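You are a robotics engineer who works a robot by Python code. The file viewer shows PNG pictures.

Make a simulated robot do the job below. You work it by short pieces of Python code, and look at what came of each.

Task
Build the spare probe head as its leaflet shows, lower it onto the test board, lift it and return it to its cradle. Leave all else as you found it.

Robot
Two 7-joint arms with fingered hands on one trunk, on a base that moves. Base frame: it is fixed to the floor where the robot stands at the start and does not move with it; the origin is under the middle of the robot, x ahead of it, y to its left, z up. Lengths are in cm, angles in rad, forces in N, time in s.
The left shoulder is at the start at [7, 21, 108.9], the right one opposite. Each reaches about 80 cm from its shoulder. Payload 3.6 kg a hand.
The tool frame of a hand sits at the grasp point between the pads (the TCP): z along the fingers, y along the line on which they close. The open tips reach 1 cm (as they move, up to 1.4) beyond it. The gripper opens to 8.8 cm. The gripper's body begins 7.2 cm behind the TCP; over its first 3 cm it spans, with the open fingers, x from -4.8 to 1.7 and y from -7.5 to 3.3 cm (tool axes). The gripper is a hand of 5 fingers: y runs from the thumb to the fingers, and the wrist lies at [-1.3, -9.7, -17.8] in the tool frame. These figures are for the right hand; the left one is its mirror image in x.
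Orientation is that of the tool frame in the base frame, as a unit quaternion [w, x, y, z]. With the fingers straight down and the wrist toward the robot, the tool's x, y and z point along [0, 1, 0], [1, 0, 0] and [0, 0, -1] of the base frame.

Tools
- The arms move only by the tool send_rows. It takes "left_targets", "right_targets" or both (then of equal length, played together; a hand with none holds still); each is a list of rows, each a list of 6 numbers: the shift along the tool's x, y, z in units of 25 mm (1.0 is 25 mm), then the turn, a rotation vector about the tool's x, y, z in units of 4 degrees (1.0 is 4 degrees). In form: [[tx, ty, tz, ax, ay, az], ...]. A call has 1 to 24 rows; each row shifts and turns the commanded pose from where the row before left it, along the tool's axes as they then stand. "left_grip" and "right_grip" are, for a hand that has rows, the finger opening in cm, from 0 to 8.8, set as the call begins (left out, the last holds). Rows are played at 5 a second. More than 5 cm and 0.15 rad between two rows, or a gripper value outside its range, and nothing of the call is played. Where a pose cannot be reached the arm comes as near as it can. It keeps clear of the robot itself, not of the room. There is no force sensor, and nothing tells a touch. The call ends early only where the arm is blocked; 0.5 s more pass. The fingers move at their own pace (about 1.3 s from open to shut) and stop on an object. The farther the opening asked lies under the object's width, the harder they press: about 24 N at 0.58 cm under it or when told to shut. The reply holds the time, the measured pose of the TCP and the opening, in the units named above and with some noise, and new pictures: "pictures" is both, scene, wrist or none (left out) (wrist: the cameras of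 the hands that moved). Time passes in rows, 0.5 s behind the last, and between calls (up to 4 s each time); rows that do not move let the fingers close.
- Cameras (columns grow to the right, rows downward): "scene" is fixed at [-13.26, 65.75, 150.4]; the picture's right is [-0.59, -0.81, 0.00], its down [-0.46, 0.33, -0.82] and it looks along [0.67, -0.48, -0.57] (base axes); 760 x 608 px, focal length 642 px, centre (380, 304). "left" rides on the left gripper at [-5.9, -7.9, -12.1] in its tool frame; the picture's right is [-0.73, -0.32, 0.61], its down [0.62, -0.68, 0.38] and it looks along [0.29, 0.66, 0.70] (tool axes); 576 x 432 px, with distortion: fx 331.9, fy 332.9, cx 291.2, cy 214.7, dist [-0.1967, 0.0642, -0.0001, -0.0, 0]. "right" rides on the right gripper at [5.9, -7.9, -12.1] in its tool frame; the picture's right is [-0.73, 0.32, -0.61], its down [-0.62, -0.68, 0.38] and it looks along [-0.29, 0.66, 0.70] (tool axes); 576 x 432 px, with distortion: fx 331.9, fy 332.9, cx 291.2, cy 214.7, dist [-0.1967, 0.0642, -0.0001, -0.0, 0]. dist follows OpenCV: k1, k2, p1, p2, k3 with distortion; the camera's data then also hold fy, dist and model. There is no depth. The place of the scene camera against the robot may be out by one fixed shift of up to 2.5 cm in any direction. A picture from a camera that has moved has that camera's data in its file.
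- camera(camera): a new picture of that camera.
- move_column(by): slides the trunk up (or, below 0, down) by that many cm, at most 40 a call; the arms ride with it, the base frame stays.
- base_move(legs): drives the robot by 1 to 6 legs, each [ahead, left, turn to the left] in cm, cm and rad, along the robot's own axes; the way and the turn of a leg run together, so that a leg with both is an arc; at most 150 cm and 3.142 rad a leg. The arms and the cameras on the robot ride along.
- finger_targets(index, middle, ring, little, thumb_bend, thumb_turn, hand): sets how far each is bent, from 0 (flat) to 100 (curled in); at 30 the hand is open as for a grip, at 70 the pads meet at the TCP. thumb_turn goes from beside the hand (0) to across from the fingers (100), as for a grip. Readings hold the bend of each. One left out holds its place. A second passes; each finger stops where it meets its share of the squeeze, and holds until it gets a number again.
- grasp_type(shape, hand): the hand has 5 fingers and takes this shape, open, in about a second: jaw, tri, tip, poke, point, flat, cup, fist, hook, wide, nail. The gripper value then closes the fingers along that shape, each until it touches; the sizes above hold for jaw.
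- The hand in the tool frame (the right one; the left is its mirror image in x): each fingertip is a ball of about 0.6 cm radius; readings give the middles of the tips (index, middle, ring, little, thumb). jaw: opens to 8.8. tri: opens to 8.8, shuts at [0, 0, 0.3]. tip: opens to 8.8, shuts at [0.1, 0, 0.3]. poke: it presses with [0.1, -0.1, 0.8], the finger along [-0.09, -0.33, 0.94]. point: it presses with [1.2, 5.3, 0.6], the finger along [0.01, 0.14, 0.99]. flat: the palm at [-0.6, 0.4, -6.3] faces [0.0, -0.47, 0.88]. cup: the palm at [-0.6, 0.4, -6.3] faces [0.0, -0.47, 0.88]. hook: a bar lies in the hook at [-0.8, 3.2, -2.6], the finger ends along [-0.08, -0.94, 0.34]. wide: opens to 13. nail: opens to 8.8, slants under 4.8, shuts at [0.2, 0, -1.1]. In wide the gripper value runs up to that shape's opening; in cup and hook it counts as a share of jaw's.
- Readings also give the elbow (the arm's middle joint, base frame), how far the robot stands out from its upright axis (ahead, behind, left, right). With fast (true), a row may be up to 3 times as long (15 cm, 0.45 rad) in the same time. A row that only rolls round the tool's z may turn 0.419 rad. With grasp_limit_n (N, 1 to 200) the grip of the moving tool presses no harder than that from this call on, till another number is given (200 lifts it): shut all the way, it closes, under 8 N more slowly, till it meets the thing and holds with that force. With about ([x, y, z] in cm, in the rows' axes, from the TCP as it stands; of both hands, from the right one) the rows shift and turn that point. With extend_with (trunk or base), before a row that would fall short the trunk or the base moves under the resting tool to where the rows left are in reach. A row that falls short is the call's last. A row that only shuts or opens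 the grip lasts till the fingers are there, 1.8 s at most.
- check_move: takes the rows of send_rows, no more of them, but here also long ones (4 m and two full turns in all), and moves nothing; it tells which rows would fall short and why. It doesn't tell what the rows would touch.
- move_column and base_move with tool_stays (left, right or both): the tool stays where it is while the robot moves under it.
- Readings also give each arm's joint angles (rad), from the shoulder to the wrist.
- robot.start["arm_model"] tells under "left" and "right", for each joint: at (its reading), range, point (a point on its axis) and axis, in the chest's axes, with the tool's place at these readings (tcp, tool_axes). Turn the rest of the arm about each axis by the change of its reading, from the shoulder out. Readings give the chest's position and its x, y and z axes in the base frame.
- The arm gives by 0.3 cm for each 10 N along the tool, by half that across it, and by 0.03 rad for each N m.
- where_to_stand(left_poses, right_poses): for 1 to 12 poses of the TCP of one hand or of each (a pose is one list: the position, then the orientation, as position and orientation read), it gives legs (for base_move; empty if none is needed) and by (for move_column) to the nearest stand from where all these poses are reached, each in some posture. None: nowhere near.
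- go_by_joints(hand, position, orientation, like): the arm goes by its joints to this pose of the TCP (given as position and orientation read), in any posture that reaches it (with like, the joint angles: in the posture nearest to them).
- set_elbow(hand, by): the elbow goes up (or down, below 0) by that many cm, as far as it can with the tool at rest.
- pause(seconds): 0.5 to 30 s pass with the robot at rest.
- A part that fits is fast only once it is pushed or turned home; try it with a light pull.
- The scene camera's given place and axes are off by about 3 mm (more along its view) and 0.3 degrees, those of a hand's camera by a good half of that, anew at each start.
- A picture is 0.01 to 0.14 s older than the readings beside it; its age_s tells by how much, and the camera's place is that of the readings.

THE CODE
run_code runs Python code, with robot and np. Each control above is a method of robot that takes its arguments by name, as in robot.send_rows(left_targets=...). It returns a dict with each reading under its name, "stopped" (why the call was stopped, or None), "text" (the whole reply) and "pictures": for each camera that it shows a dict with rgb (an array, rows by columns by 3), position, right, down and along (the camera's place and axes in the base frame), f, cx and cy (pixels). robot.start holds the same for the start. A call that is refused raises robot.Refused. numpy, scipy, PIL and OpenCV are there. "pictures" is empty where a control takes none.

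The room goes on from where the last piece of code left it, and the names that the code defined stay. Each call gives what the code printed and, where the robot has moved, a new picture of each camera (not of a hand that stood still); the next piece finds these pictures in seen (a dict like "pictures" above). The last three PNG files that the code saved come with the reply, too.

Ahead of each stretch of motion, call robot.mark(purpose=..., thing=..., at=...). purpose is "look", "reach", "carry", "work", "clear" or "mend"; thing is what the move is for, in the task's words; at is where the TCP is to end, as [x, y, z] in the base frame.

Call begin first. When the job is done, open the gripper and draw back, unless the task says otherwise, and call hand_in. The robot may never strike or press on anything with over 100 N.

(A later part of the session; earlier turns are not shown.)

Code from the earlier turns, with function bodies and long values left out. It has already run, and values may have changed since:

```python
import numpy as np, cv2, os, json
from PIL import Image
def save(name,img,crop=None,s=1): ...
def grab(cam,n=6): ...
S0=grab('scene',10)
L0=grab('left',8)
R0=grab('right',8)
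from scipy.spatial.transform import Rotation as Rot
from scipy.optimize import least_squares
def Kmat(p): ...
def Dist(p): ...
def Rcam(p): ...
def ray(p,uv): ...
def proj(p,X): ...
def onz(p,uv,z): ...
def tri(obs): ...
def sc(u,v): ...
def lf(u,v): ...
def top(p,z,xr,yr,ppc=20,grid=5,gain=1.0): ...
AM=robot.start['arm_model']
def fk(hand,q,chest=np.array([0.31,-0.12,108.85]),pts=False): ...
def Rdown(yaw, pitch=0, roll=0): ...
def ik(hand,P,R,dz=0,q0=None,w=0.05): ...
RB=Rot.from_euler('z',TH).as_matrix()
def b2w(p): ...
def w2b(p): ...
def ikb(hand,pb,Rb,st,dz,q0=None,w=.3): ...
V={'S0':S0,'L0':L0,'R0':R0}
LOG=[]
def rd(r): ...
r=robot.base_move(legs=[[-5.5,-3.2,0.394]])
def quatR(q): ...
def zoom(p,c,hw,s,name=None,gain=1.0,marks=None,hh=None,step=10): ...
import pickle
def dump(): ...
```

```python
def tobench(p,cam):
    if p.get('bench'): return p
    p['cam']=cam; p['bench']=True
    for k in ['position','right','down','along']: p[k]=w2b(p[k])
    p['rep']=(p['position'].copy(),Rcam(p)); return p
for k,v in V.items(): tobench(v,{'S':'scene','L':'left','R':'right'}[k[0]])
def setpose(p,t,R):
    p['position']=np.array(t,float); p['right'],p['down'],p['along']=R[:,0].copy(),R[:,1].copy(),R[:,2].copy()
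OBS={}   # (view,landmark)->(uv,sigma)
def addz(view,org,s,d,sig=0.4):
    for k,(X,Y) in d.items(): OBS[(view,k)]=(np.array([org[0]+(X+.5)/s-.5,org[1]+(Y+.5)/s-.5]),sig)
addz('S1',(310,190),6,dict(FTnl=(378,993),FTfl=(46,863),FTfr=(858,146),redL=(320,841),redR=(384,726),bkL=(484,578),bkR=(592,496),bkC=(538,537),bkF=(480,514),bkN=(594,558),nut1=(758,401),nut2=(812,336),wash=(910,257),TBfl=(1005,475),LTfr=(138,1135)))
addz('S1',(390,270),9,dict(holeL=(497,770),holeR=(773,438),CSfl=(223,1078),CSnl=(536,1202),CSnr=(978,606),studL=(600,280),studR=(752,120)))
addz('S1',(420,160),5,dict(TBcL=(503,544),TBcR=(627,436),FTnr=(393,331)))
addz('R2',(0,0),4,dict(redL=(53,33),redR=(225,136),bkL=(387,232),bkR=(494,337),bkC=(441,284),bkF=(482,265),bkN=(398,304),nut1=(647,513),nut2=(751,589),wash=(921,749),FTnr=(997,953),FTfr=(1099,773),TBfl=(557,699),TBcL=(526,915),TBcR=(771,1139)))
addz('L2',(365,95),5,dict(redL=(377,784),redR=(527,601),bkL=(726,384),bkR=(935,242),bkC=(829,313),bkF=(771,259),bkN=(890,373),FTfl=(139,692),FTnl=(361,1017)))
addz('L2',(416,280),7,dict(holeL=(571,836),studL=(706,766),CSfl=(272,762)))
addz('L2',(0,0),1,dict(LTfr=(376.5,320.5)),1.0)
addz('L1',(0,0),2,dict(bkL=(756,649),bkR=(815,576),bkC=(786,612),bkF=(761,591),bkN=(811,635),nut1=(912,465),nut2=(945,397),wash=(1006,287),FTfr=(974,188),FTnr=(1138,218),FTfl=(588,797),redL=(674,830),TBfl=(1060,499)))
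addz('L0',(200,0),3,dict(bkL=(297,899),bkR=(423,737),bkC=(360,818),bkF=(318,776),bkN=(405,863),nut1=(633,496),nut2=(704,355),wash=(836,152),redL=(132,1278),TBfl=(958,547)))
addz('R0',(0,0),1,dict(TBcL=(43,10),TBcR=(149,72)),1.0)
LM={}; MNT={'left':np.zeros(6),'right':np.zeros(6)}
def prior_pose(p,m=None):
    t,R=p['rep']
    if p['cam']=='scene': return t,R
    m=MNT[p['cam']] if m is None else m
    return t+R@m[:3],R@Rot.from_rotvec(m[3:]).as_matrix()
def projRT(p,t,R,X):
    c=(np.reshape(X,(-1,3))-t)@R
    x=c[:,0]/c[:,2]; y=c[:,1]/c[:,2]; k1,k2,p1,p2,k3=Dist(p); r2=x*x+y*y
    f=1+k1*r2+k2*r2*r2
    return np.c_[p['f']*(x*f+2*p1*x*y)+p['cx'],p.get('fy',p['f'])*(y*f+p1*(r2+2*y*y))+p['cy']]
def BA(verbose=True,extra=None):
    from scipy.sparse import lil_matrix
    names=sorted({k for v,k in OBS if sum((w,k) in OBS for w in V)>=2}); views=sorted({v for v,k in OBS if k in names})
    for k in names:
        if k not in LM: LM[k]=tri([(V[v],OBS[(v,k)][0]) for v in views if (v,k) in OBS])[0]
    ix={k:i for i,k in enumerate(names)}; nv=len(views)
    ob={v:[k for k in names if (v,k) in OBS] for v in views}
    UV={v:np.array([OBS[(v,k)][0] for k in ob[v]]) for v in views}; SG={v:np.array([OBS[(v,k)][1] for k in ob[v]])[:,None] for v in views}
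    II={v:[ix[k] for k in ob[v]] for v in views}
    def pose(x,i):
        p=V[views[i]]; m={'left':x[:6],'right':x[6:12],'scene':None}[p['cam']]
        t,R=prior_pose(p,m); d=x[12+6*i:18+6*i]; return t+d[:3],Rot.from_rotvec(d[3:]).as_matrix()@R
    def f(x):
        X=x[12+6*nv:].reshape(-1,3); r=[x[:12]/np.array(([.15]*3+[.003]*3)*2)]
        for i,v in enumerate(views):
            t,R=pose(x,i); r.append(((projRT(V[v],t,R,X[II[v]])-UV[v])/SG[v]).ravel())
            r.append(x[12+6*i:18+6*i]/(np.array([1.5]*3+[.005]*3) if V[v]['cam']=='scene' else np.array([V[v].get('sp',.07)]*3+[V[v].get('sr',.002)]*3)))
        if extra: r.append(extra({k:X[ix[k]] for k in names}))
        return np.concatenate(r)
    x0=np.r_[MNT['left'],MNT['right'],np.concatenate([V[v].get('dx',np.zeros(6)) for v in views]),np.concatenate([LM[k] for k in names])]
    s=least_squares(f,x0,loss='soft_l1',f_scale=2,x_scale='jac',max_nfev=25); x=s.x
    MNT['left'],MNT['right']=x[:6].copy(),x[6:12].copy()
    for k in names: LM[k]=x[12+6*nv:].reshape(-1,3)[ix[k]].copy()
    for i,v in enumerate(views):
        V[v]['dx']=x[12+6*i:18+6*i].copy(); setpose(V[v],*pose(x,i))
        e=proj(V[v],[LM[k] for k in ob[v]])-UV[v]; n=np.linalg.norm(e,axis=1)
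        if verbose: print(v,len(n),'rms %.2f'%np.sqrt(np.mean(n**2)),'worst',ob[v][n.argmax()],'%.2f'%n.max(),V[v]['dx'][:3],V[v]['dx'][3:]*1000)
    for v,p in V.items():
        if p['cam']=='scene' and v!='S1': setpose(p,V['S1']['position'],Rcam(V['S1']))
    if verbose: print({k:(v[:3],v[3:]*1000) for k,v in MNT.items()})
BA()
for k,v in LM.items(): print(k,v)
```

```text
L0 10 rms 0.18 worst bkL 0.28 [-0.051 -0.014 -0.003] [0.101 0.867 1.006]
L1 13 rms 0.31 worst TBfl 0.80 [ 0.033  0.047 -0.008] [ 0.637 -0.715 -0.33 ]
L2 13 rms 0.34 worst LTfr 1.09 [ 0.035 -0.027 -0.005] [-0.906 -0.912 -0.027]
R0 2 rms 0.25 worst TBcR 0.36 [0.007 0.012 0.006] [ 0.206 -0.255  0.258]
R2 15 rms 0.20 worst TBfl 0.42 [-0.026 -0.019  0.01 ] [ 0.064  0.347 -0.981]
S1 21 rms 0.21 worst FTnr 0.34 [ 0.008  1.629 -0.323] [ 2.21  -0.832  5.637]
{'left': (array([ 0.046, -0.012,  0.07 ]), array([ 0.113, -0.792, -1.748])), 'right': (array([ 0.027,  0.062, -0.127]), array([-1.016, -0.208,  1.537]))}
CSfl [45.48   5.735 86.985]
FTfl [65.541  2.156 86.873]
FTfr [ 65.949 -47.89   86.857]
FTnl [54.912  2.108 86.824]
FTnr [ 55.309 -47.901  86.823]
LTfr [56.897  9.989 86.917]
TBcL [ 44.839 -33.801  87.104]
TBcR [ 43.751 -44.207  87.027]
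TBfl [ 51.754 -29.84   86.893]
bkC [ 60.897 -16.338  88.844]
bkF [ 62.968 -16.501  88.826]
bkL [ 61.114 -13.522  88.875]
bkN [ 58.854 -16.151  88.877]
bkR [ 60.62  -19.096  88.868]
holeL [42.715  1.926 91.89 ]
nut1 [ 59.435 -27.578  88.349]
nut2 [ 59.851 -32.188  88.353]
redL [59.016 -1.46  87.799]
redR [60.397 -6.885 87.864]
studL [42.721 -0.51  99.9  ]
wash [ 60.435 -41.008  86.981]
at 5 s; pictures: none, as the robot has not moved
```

```python
S1=V['S1']; ZT=86.75
def zpx(org,s,X,Y): return np.array([org[0]+(X+.5)/s-.5,org[1]+(Y+.5)/s-.5])
def height(p,uv,xy):
    d=ray(p,uv)[0]; t=np.dot(np.array(xy)-p['position'][:2],d[:2])/np.dot(d[:2],d[:2]); return p['position']+t*d
o=(340,390)
for nm,b,t_,c in (('pl1',(938,702),(972,238),(968,372)),('pl2',(708,1022),(734,557),(731,682))):
    B=onz(S1,zpx(o,10,*b),ZT)[0]; print(nm,B,height(S1,zpx(o,10,*t_),B[:2]),height(S1,zpx(o,10,*c),B[:2]))
for nm,b in dict(bl=(207,713),bsl=(351,616),bc=(510,500),bsr=(663,404),br=(793,314)).items(): print(nm,onz(S1,zpx(o,10,*b),ZT+.4)[0])
o=(390,270)
print('holes',onz(S1,[zpx(o,9,497,770),zpx(o,9,773,438),zpx(o,9,567,686),zpx(o,9,713,508)],91.9))
print('block',onz(S1,[zpx(o,9,272,828),zpx(o,9,575,940),zpx(o,9,975,425)],91.65))
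print('screws',onz(S1,[zpx(o,9,223,1078),zpx(o,9,536,1202),zpx(o,9,978,606)],87))
zoom(S1,(310,530),85,7,'a.png',gain=1.3)
save('b.png',top(S1,ZT,(25,70),(-10,50),22))
```

```text
pl1 [36.978 15.875 86.75 ] [36.943 15.859 94.965] [36.888 15.834 92.698]
pl2 [36.991 21.848 86.75 ] [36.907 21.804 94.885] [36.887 21.794 92.798]
bl [44.671 21.245 87.15 ]
bsl [43.977 18.9   87.15 ]
bc [43.264 16.085 87.15 ]
bsr [42.407 13.518 87.15 ]
br [41.734 11.128 87.15 ]
holes [[42.743  1.95  91.9  ]
 [42.798 -8.563 91.9  ]
 [42.754 -0.56  91.9  ]
 [42.812 -6.192 91.9  ]]
block [[ 45.232   4.812  91.65 ]
 [ 39.976   4.725  91.65 ]
 [ 40.114 -11.067  91.65 ]]
screws [[ 45.443   5.743  87.   ]
 [ 39.858   5.678  87.   ]
 [ 40.028 -12.199  87.   ]]
at 5 s; pictures: a.png, b.png
```

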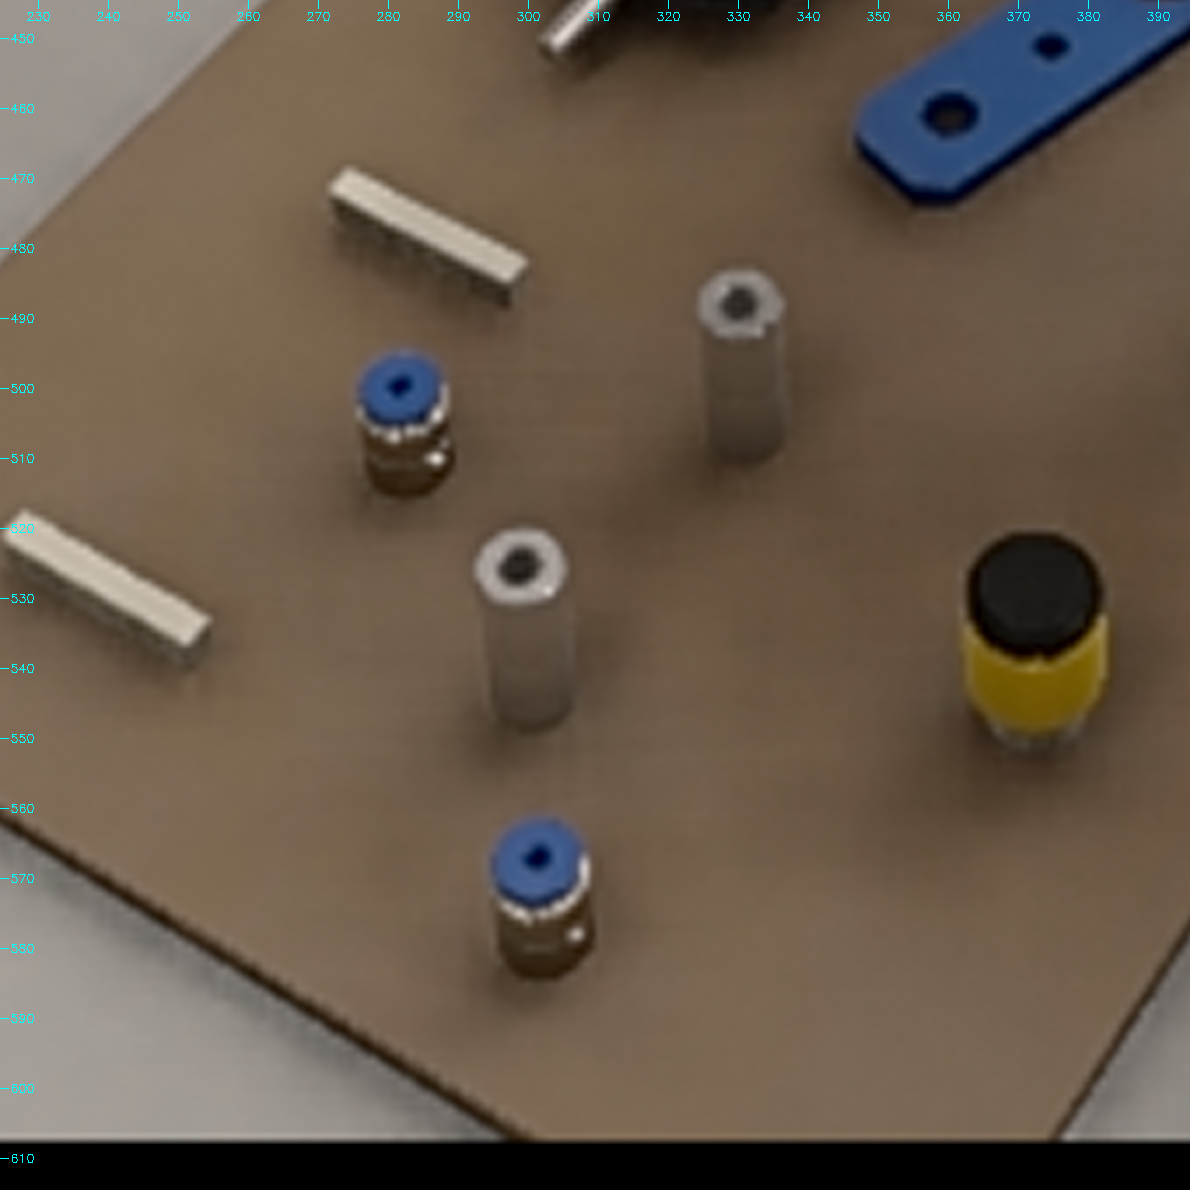

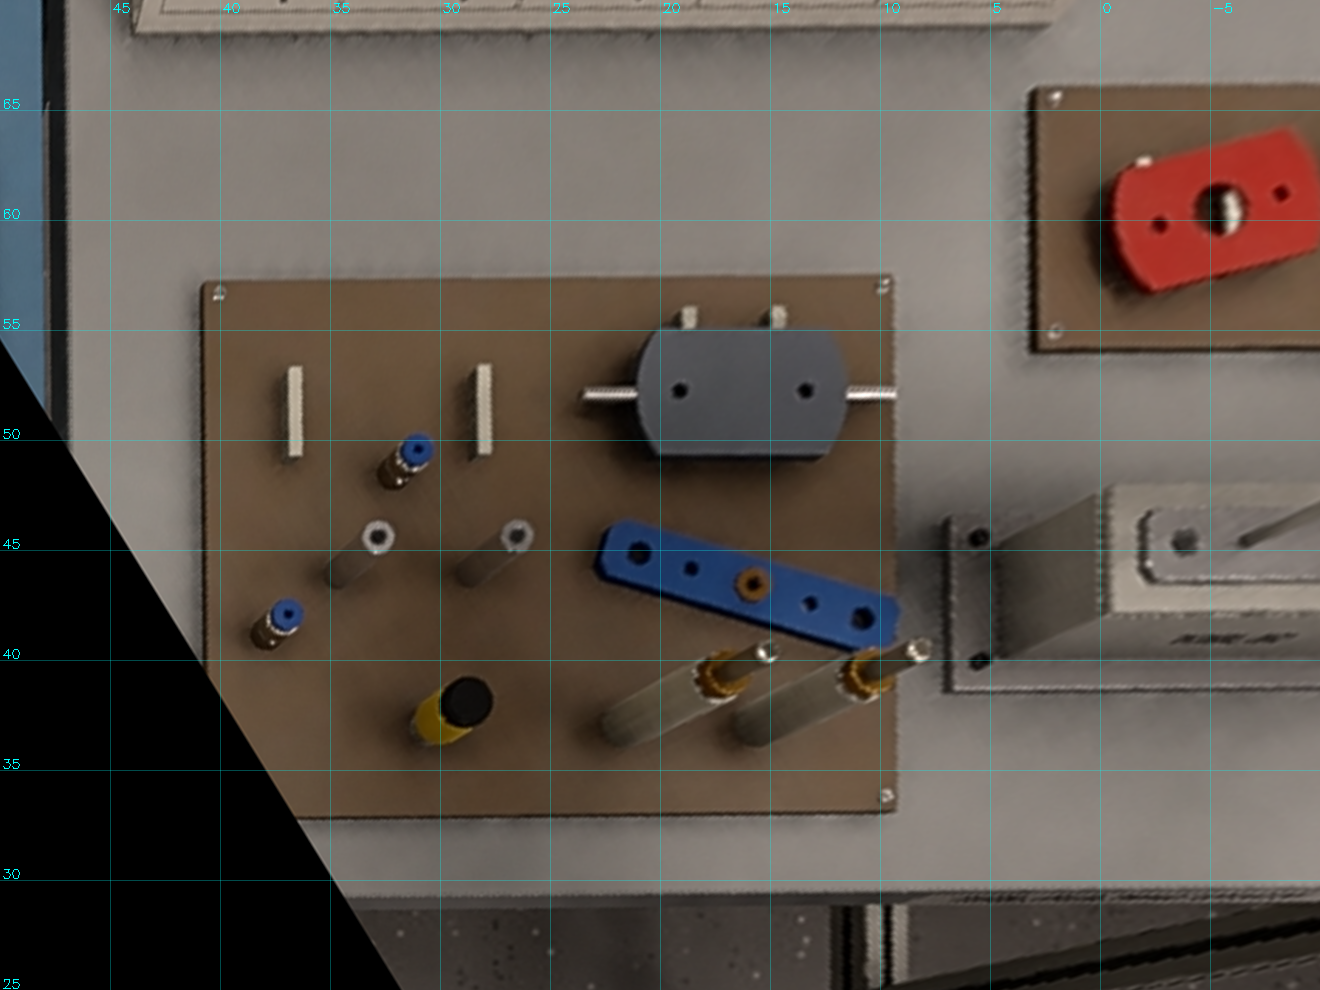

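```python
ST=w2b([-4.43,-4.12,0])[:2]-np.array([.31,-.12]); DZ=16.02
print(ST)
CAMT={'left':(np.array([-5.87,-7.85,-12.09]),np.array([[-0.726,-0.323,0.607],[0.624,-0.681,0.383],[0.290,0.657,0.696]]).T),
      'right':(np.array([5.87,-7.87,-12.09]),np.array([[-0.726,0.323,-0.607],[-0.624,-0.681,0.383],[-0.290,0.657,0.696]]).T)}
for h in CAMT:
    u,s,vt=np.linalg.svd(CAMT[h][1]); CAMT[h]=(CAMT[h][0],u@vt)
def vcam(hand,P,R):
    p={k:V['L0'][k] for k in('f','fy','cx','cy','dist')}; t,Rc=CAMT[hand]; setpose(p,P+R@t,R@Rc); return p
tg=np.array([[42.74,1.93,91.9],[42.8,-8.56,91.9],[42.74,-.53,102],[42.8,-6.15,102],[45.45,5.74,87],[45.5,-12.2,87],[40,-12.2,87]])
res=[]
cam=np.array([49.5,-22.5,106.])
for yaw in (70,85,100):
  for pit in (-20,-10,0):
    for roll in (-30,-15,0,15,30):
        R=Rdown(yaw,pit,roll); P=cam-R@CAMT['right'][0]
        uv=proj(vcam('right',P,R),tg)
        if uv.min()<8: continue
        q,e,mg=ikb('right',P,R,ST,DZ)
        print(yaw,pit,roll,P,'%.2f %.2f'%(e,mg),uv.round().astype(int).tolist())
```

```text
[-5.983 -1.981]
70 -20 30 [ 52.694 -10.913  96.095] 0.03 0.01 [[142, 191], [90, 275], [141, 68], [106, 83], [178, 221], [121, 388], [23, 374]]
70 -10 30 [ 52.044 -12.701  94.165] 0.03 0.02 [[160, 141], [115, 227], [151, 15], [116, 33], [198, 170], [152, 332], [64, 319]]
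85 -20 30 [ 49.586 -10.482  96.095] 1.19 0.00 [[220, 200], [161, 273], [234, 85], [200, 97], [251, 234], [172, 384], [91, 351]]
85 -10 30 [ 49.421 -12.376  94.165] 0.88 0.00 [[239, 147], [184, 222], [248, 28], [214, 42], [271, 181], [199, 328], [121, 298]]
100 -20 15 [ 49.934 -10.331  96.29 ] 0.78 0.00 [[237, 186], [159, 238], [283, 81], [247, 82], [256, 227], [136, 347], [70, 291]]
100 -20 30 [ 46.473 -10.869  96.095] 2.89 0.00 [[294, 219], [228, 281], [320, 108], [286, 116], [320, 256], [220, 391], [150, 344]]
100 -10 15 [ 50.258 -12.169  94.37 ] 0.26 0.00 [[267, 136], [190, 187], [314, 26], [277, 27], [285, 177], [169, 292], [105, 239]]
100 -10 30 [ 46.803 -12.742  94.165] 2.28 0.00 [[314, 164], [249, 228], [339, 49], [304, 59], [340, 202], [244, 333], [177, 290]]
at 5 s; pictures: none, as the robot has not moved
```

```python
def fkb(hand,q,dz=None,pts=False):
    return fk(hand,q,np.array([.31+ST[0],-.12+ST[1],108.85+(DZ if dz is None else dz)]),pts)
def obs_search(hand,cam,tg,boxes,q0,marg=.2):
    lo,hi=np.array(AM[hand]['range']).T; sg=1 if hand=='right' else -1
    def f(q):
        P,R=fkb(hand,q); p=vcam(hand,P,R); uv=proj(p,tg); u=uv[:,0] if hand=='right' else 582-uv[:,0]
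        r=[(p['position']-cam)*1.0, np.maximum(0,25-u)*.1, np.maximum(0,u-270)*.1,np.maximum(0,15-uv[:,1])*.1,np.maximum(0,uv[:,1]-330)*.1,
           np.maximum(0,marg-np.minimum(q-lo,hi-q))*30,(q-(lo+hi)/2)*.1]
        return np.concatenate(r)
    s=least_squares(f,q0,bounds=(lo,hi)); q=s.x; P,R,J=fkb(hand,q,pts=True); p=vcam(hand,P,R)
    print('cost %.2f'%s.cost,'q',q,'cam',p['position'],'P',P,'elbow',J[3],'wrist',J[5]); print('  axes',R.T.ravel(),proj(p,tg).round().astype(int).tolist())
    return q,P,R
tg=np.array([[42.74,1.93,91.9],[42.8,-8.56,91.9],[42.74,-.53,103],[42.8,-6.15,103],[45.45,5.74,87]])
O=[obs_search('right',np.array(c),tg,None,np.array([.9,1.2,-1.2,1.2,1.,-.9,.3])) for c in ([49.5,-22.5,106.],[48.5,-21,108],[48.5,-22,104])]
```

```text
cost 0.03 q [ 0.5    0.205 -0.41   1.64  -1.547 -1.214  0.177] cam [ 49.501 -22.501 106.   ] P [ 52.973 -33.144 116.828] elbow [ 18.    -28.152  99.686] wrist [ 43.077 -16.904 109.743]
  axes [ 0.631 -0.032 -0.775  0.771  0.144  0.621  0.092 -0.989  0.115] [[191, 295], [270, 246], [49, 288], [67, 254], [222, 330]]
cost 0.03 q [ 0.514  0.183 -0.454  1.677 -1.657 -1.214  0.07 ] cam [ 48.501 -21.001 108.   ] P [ 51.415 -30.241 120.194] elbow [ 18.355 -27.366  99.779] wrist [ 42.29  -14.694 110.873]
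  axes [ 0.636 -0.161 -0.755  0.77   0.193  0.608  0.048 -0.968  0.246] [[176, 294], [270, 251], [37, 283], [70, 251], [201, 330]]
cost 0.03 q [ 0.438  0.136 -0.352  1.64  -1.61  -1.214  0.194] cam [ 48.501 -22.001 104.   ] P [ 51.723 -33.243 114.286] elbow [ 16.553 -26.215  98.467] wrist [ 42.362 -16.333 108.098]
  axes [ 0.617 -0.021 -0.787  0.785  0.086  0.613  0.055 -0.996  0.07 ] [[190, 294], [270, 247], [33, 288], [41, 255], [224, 330]]
at 5 s; pictures: none, as the robot has not moved
```

```python
def obs_search(hand,cam,tg,q0,marg=.2,zmin=93):
    lo,hi=np.array(AM[hand]['range']).T
    def f(q):
        P,R=fkb(hand,q); p=vcam(hand,P,R); c=(tg-p['position'])@Rcam(p); c/=np.linalg.norm(c,axis=1,keepdims=True)
        th=np.arctan2(np.hypot(c[:,0],c[:,1]),c[:,2]); uv=c[:,:2]/np.hypot(c[:,0],c[:,1])[:,None]*th[:,None]*345+[291,215]
        u=uv[:,0] if hand=='right' else 582-uv[:,0]
        r=[(p['position']-cam)*1.0, np.maximum(0,30-u)*.1, np.maximum(0,u-260)*.1,np.maximum(0,20-uv[:,1])*.1,np.maximum(0,uv[:,1]-320)*.1,
           np.maximum(0,marg-np.minimum(q-lo,hi-q))*30,(q-(lo+hi)/2)*.1,[max(0,zmin-P[2])]]
        return np.concatenate(r)
    s=least_squares(f,q0,bounds=(lo,hi)); q=s.x; P,R,J=fkb(hand,q,pts=True); p=vcam(hand,P,R)
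    print('cost %.2f'%s.cost,'q',q,'cam',p['position'],'P',P,'elbow',J[3],'wrist',J[5]); print('  axes',R.T.ravel(),proj(p,tg).round().astype(int).tolist())
    return q,P,R
q0,e,mg=ikb('right',[50,-13,95],Rdown(75,-10,10),ST,DZ); print(q0,e,mg)
O=[obs_search('right',np.array(c),tg,q0) for c in ([49.5,-22.5,106.],[48.5,-21,108],[48.5,-22,104])]
```

```text
[ 1.137  0.649 -1.309  1.241  2.023 -1.025 -0.968] 0.0034184555425816115 0.38834436561458485
cost 0.04 q [ 1.044  0.41  -0.942  0.749  1.991 -1.214 -0.94 ] cam [ 49.49  -22.5   106.002] P [ 55.471 -12.911  95.286] elbow [ 27.1   -33.098 111.857] wrist [ 55.754 -29.261 107.306]
  axes [-0.818  0.38   0.432  0.522  0.806  0.278 -0.242  0.453 -0.858] [[62, 158], [16, 256], [38, -3], [-14, 4], [105, 187]]
cost 0.04 q [ 0.998  0.458 -0.803  1.22   1.811 -1.214 -1.741] cam [ 48.495 -21.    108.001] P [ 54.876  -7.548 103.431] elbow [ 26.112 -34.713 111.284] wrist [ 52.657 -23.329 115.999]
  axes [-0.805 -0.239 -0.543 -0.425  0.871  0.248  0.413  0.43  -0.803] [[135, 90], [7, 81], [259, 41], [223, 17], [126, 135]]
cost 0.04 q [ 0.924  0.378 -0.745  0.789  1.892 -1.214 -0.919] cam [ 48.492 -22.    104.002] P [ 54.728 -11.819  94.   ] elbow [ 25.742 -32.515 109.08 ] wrist [ 54.465 -29.113 104.62 ]
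  axes [-0.793  0.378  0.478  0.562  0.757  0.334 -0.235  0.533 -0.813] [[58, 172], [15, 271], [34, -4], [-20, -11], [103, 203]]
at 5 s; pictures: none, as the robot has not moved
```

```python
def obs_refine(hand,cam,tg,q0,marg=.15,zmin=93.5,umin=55,vmin=35):
    lo,hi=np.array(AM[hand]['range']).T
    def f(q):
        P,R=fkb(hand,q); p=vcam(hand,P,R); uv=proj(p,tg); u=uv[:,0] if hand=='right' else 582-uv[:,0]
        return np.concatenate([(p['position']-cam), np.maximum(0,umin-u)*.1, np.maximum(0,u-260)*.1,np.maximum(0,vmin-uv[:,1])*.1,np.maximum(0,uv[:,1]-320)*.1,
           np.maximum(0,marg-np.minimum(q-lo,hi-q))*30,(q-q0)*.2,[max(0,zmin-P[2])]])
    s=least_squares(f,q0,bounds=(lo,hi)); q=s.x; P,R,J=fkb(hand,q,pts=True); p=vcam(hand,P,R)
    print('cost %.2f'%s.cost,'q',q,'cam',p['position'],'P',P,'elbow',J[3],'wrist',J[5]); print('  axes',R.T.ravel(),proj(p,tg).round().astype(int).tolist())
    return q,P,R
tg=np.array([[42.74,1.93,91.9],[42.8,-8.56,91.9],[42.74,-.53,101],[42.8,-6.15,101],[45.45,5.74,87]])
O1=obs_refine('right',np.array([49.,-22.5,106.]),tg,O[0][0])
CMD={}
r=LOG[-1]
for h in ('left','right'):
    Pm=w2b(r[h+'_position']); Rm=RB.T@quatR(r[h+'_orientation'])
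    p=V['L2' if h=='left' else 'R2']; Rc=p['rep'][1]@CAMT[h][1].T; Pc=p['rep'][0]-Rc@CAMT[h][0]
    Rr=Rot.from_matrix([Rm,Rc]).mean().as_matrix(); CMD[h]=((Pm+Pc)/2,Rr); print(h,Pm,Pc,Rot.from_matrix(Rdown(0).T@Rr).as_rotvec())
def path(hand,wps,n=None,vmax=3.2,wmax=0.11,ease=True,start=None):
    """smooth path through waypoints [(P,R or None)]; returns list of poses"""
    from scipy.interpolate import PchipInterpolator
    P0,R0_=start or CMD[hand]; Ps=[np.array(P0)]; Rs=[R0_]
    for w in wps:
        P,R=w if isinstance(w,tuple) else (w,None)
        Ps.append(np.array(P,float)); Rs.append(Rs[-1] if R is None else R)
    Ps=np.array(Ps); W=np.array([Rot.from_matrix(R@R0_.T).as_rotvec() for R in Rs])
    seg=np.maximum(np.maximum(np.linalg.norm(np.diff(Ps,axis=0),axis=1)/vmax,np.linalg.norm(np.diff(W,axis=0),axis=1)/wmax),1e-3)
    s=np.r_[0,np.cumsum(seg)]
    if len(Ps)>2:
        fP=PchipInterpolator(s,Ps); fW=PchipInterpolator(s,W)
    else:
        fP=lambda t:Ps[0]+(Ps[1]-Ps[0])*t/s[1]; fW=lambda t:W[1]*t/s[1]
    if n is None: n=int(min(24,max(1,np.ceil(s[-1]*(1.3 if ease else 1)-1e-6))))
    u=np.arange(1,n+1)/n
    if ease and n>2: u=0.45*u+0.55*(3*u*u-2*u**3)
    return [(fP(t*s[-1]),Rot.from_rotvec(fW(t*s[-1])).as_matrix()@R0_) for t in u]
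def torows(hand,poses):
    P,R=CMD[hand]; rows=[]
    for P1,R1 in poses:
        rows.append([float(v) for v in np.r_[R.T@(P1-P)/2.5,Rot.from_matrix(R.T@R1).as_rotvec()/np.radians(4)]]); P,R=P1,R1
    return rows
def meas(r,h): return w2b(r[h+'_position']),RB.T@quatR(r[h+'_orientation'])
LAST={}
def report(r,hands):
    for h in hands:
        P,R=meas(r,h); lo,hi=np.array(AM[h]['range']).T; q=np.array(r[h+'_joint angles'])
        print(h,'cmd',CMD[h][0],'err',P-CMD[h][0],'rot mrad',(Rot.from_matrix(R@CMD[h][1].T).as_rotvec()*1000).round(),'w',r[h+'_gripper_width'],'mg %.2f j%d'%(np.minimum(q-lo,hi-q).min(),1+np.minimum(q-lo,hi-q).argmin()),'chest z',r['chest position'][2])
    if r['stopped']: print('STOPPED',r['stopped'],r['text'])
def send(left=None,right=None,check=False,quiet=False,**kw):
    a={}; d={h:p for h,p in (('left',left),('right',right)) if p is not None}
    n=max(len(p) for p in d.values())
    for h,p in d.items(): a[h+'_targets']=torows(h,list(p)+[p[-1]]*(n-len(p)))
    if check: return print(robot.check_move(**a)['text'])
    r=robot.send_rows(**a,**kw); LOG.append(rd(r)); LAST.update(rd(r))
    for h,p in d.items(): CMD[h]=(np.array(p[-1][0]),p[-1][1])
    LOG[-1]['cmd']=dict(CMD)
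    extra=[l for l in r['text'].split('\n') if l.split(':')[0] not in r]
    if extra: print(extra)
    if not quiet or r['stopped']: report(r,d)
    return r
def snap(name,cam,n=3):
    V[name]=tobench(grab(cam,n),cam)
    if cam=='scene': setpose(V[name],V['S1']['position'],Rcam(V['S1']))
    else: V[name]['cmd']=CMD[cam]; V[name]['rd']=dict(LAST); setpose(V[name],*prior_pose(V[name]))
    return V[name]
def mark(purpose,thing,pb): robot.mark(purpose=purpose,thing=thing,at=[float(v) for v in b2w(pb)])
pl=path('left',[([36,4,111],Rdown(-8))],n=14)
pr=path('right',[([50,-24,106],Rot.from_matrix([CMD['right'][1],O1[2]]).mean([.4,.6]).as_matrix()),(O1[1],O1[2])],n=16)
print(np.abs(np.array(torows('right',pr))).max(0))
send(pl,pr,check=True)
```

```text
cost 0.00 q [ 1.063  0.412 -1.001  0.753  2.019 -1.264 -0.975] cam [ 48.999 -22.5   106.   ] P [ 54.09  -12.705  95.013] elbow [ 27.294 -33.078 112.236] wrist [ 55.823 -28.667 107.427]
  axes [-0.845  0.32   0.428  0.452  0.855  0.255 -0.284  0.409 -0.867] [[100, 150], [55, 242], [91, 35], [55, 58], [139, 180]]
left [ 50.609   3.598 114.74 ] [ 50.577   3.564 114.651] [ 0.003  0.003 -0.007]
right [ 34.799 -41.565 114.99 ] [ 34.715 -41.675 115.025] [ 0.001  0.001 -0.005]
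[0.584 0.99  0.924 0.02  0.626 1.27 ]
every row is in reach
left fingertips at the last pose, as now bent (base frame): [[36.5, 18.3, 110.8], [36.2, 19.7, 110.7], [35.9, 21.1, 111.0], [35.4, 22.3, 112.6], [26.8, 16.3, 110.8]]
right fingertips at the last pose, as now bent (base frame): [[54.6, 13.9, 96.4], [55.8, 14.0, 95.7], [57.2, 14.0, 95.4], [59.0, 13.4, 96.2], [54.2, 4.3, 93.7]]
at 5 s; pictures: scene
```

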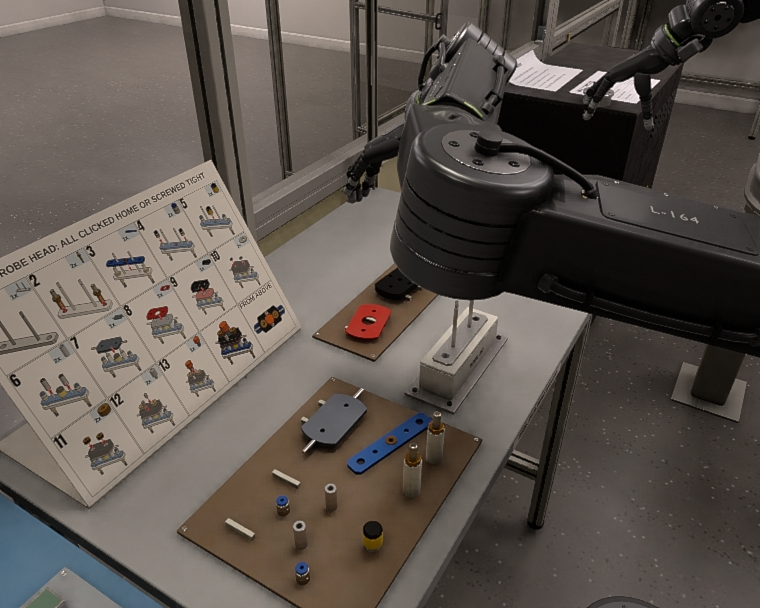

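```python
mark('reach','first plunger of the probe head',[36.95,15.87,93.9])
r=robot.grasp_type(shape='tri',hand='left'); print(r['left_fingertips'],r['left_bend'],r['left_gripper_width'])
r=send(pl,pr,left_grip=3.0,right_grip=1.0); print(r['text'])
snap('L3','left');snap('R3','right');snap('S3','scene')
save('a.png',V['L3']['rgb'],s=2); save('b.png',V['R3']['rgb'],s=2)
```

```text
[[-0.69, 4.9, 0.21], [0.68, 4.96, 0.33], [2.15, -0.5, -4.36], [3.07, -0.8, -4.59], [0.02, -4.95, 0.06]] [31.0, 30.0, 93.0, 92.0, 30.0, 97.0] 8.64
left cmd [ 36.   4. 111.] err [-0.055 -0.007 -0.05 ] rot mrad [-1. -3.  3.] w 2.95 mg 0.16 j4 chest z 124.96
right cmd [ 54.09  -12.705  95.013] err [-0.21   0.091  0.207] rot mrad [-4.  3.  2.] w 0.87 mg 0.18 j6 chest z 124.96
time: 11.5
left_position: [31.65, 17.5, 110.95]
left_orientation: [0.001, 0.61, 0.792, 0.001]
left_gripper_width: 2.95
left_shape: tri
left_bend: [57.0, 56.0, 95.0, 96.0, 57.0, 100.0]
left_fingertips: [[-0.74, 1.98, 0.36], [0.78, 2.13, 0.43], [2.03, -0.57, -4.68], [3.04, -0.68, -5.14], [-0.04, -2.06, 0.17]]
left_joint angles: [2.129, 0.597, -1.976, 2.356, 1.162, -1.225, 1.721]
left_elbow: [9.29, 40.81, 138.12]
right_position: [54.59, 9.06, 95.22]
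right_orientation: [-0.22, 0.015, 0.966, 0.133]
right_gripper_width: 0.87
right_shape: jaw
right_bend: [66.0, 65.0, 65.0, 65.0, 66.0, 100.0]
right_fingertips: [[0.45, 1.05, 0.29], [-0.97, 1.09, 0.42], [-2.28, 1.16, -0.01], [-3.61, 1.29, -0.99], [-0.04, -1.2, 0.32]]
right_joint angles: [1.059, 0.459, -1.035, 0.834, 2.046, -1.23, -0.944]
right_elbow: [37.89, -21.12, 112.19]
left joints allow a turn about the tool's z of: [2.618, -1.92]
right joints allow a turn about the tool's z of: [2.443, -0.175]
trunk travel left (down, up): [-78.5, 15.5]
robot x, y, heading: [-4.42, -4.26, 0.398]
stands out: [67.1, 26.7, 43.1, 39.6]
chest position: [-4.33, -3.83, 124.96]
chest axes: [[0.9211, 0.3894, -0.003], [-0.3894, 0.9211, 0.0003], [0.0029, 0.0009, 1.0]]
at 11 s; pictures: scene, right, left, a.png, b.png
```

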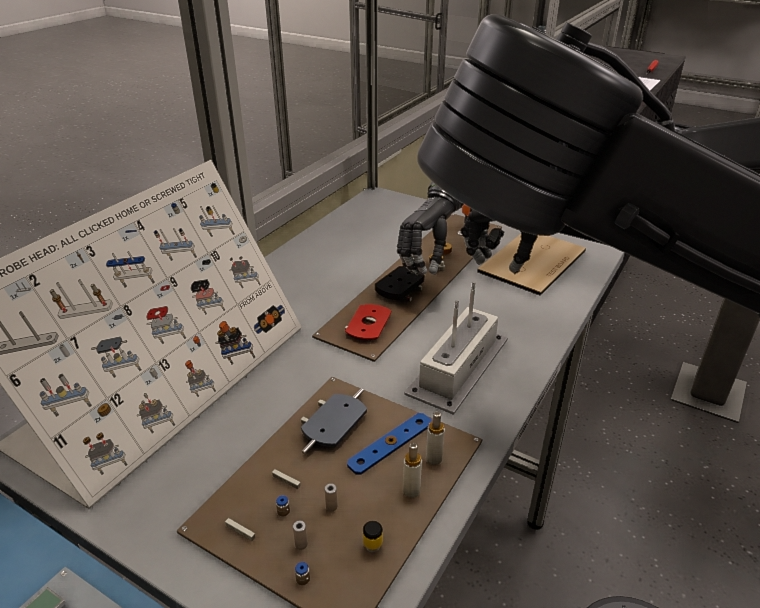

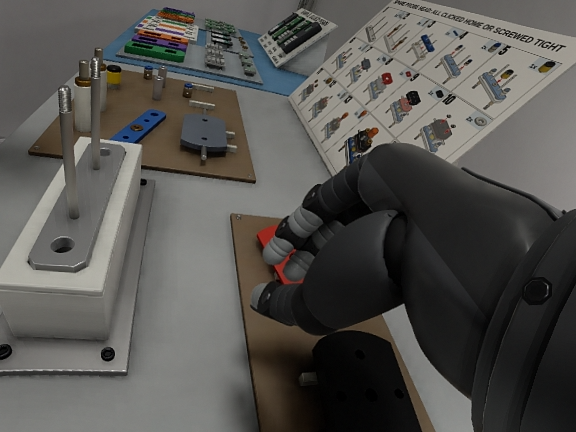

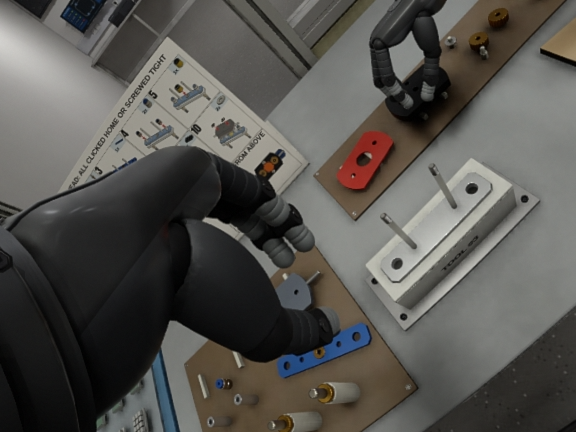

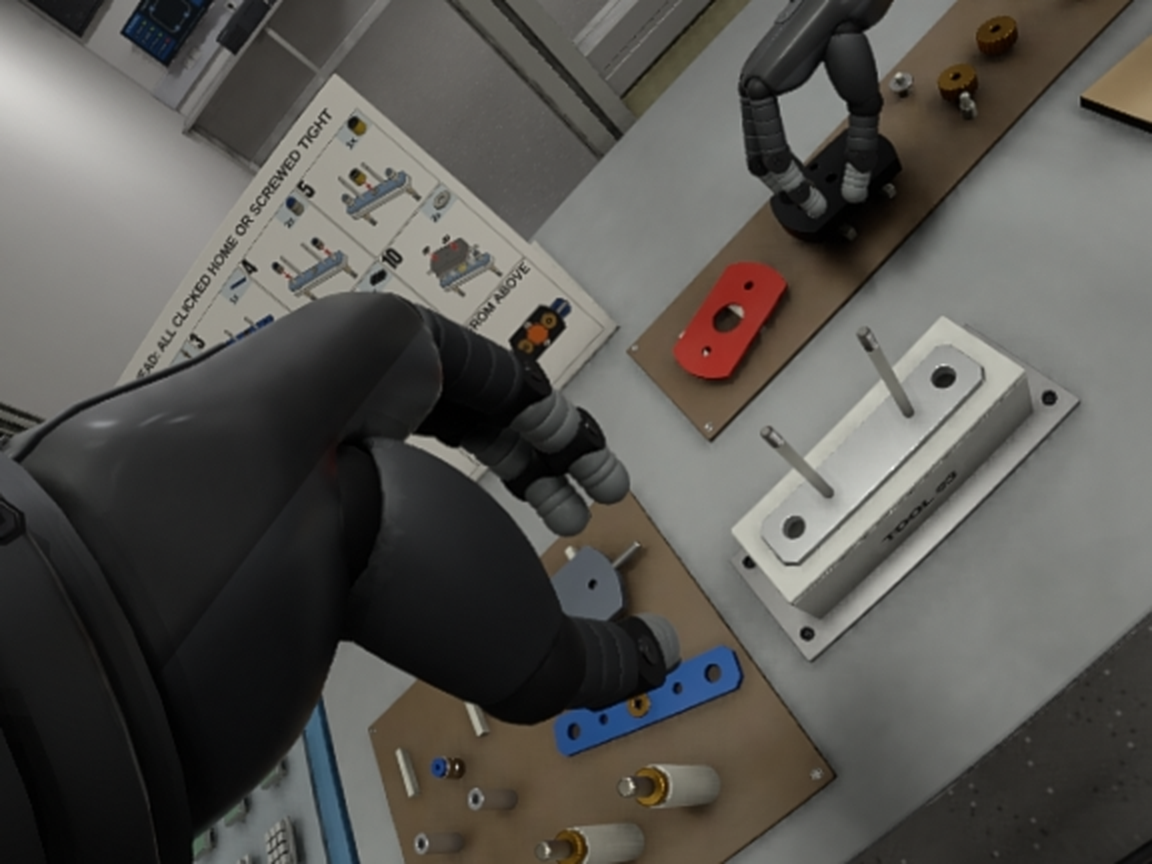

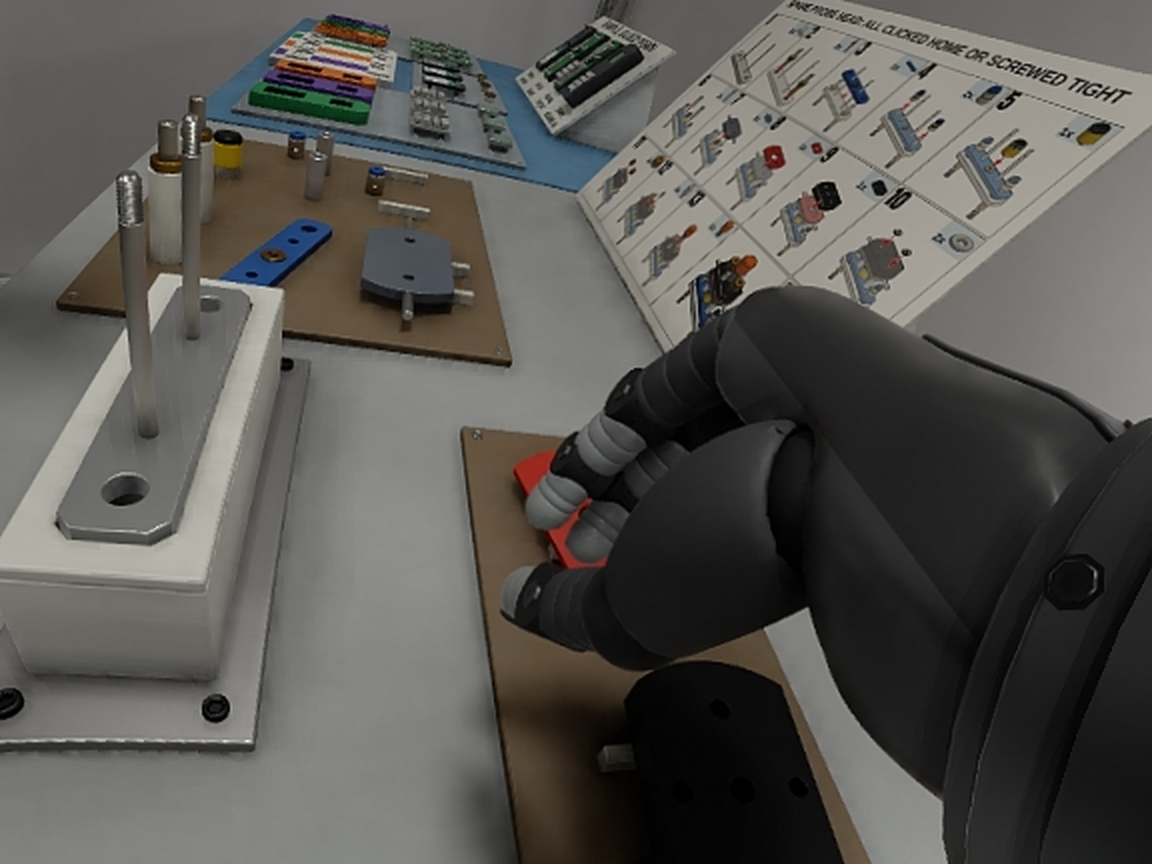

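```python
zoom(V['L3'],(452,245),95,7,'a.png')
zoom(V['R3'],(90,205),90,5,'b.png',hh=175,step=20)
zoom(V['L3'],(310,370),115,6,'c.png',hh=62,gain=1.3)
```

```text
at 11 s; pictures: a.png, b.png, c.png
```

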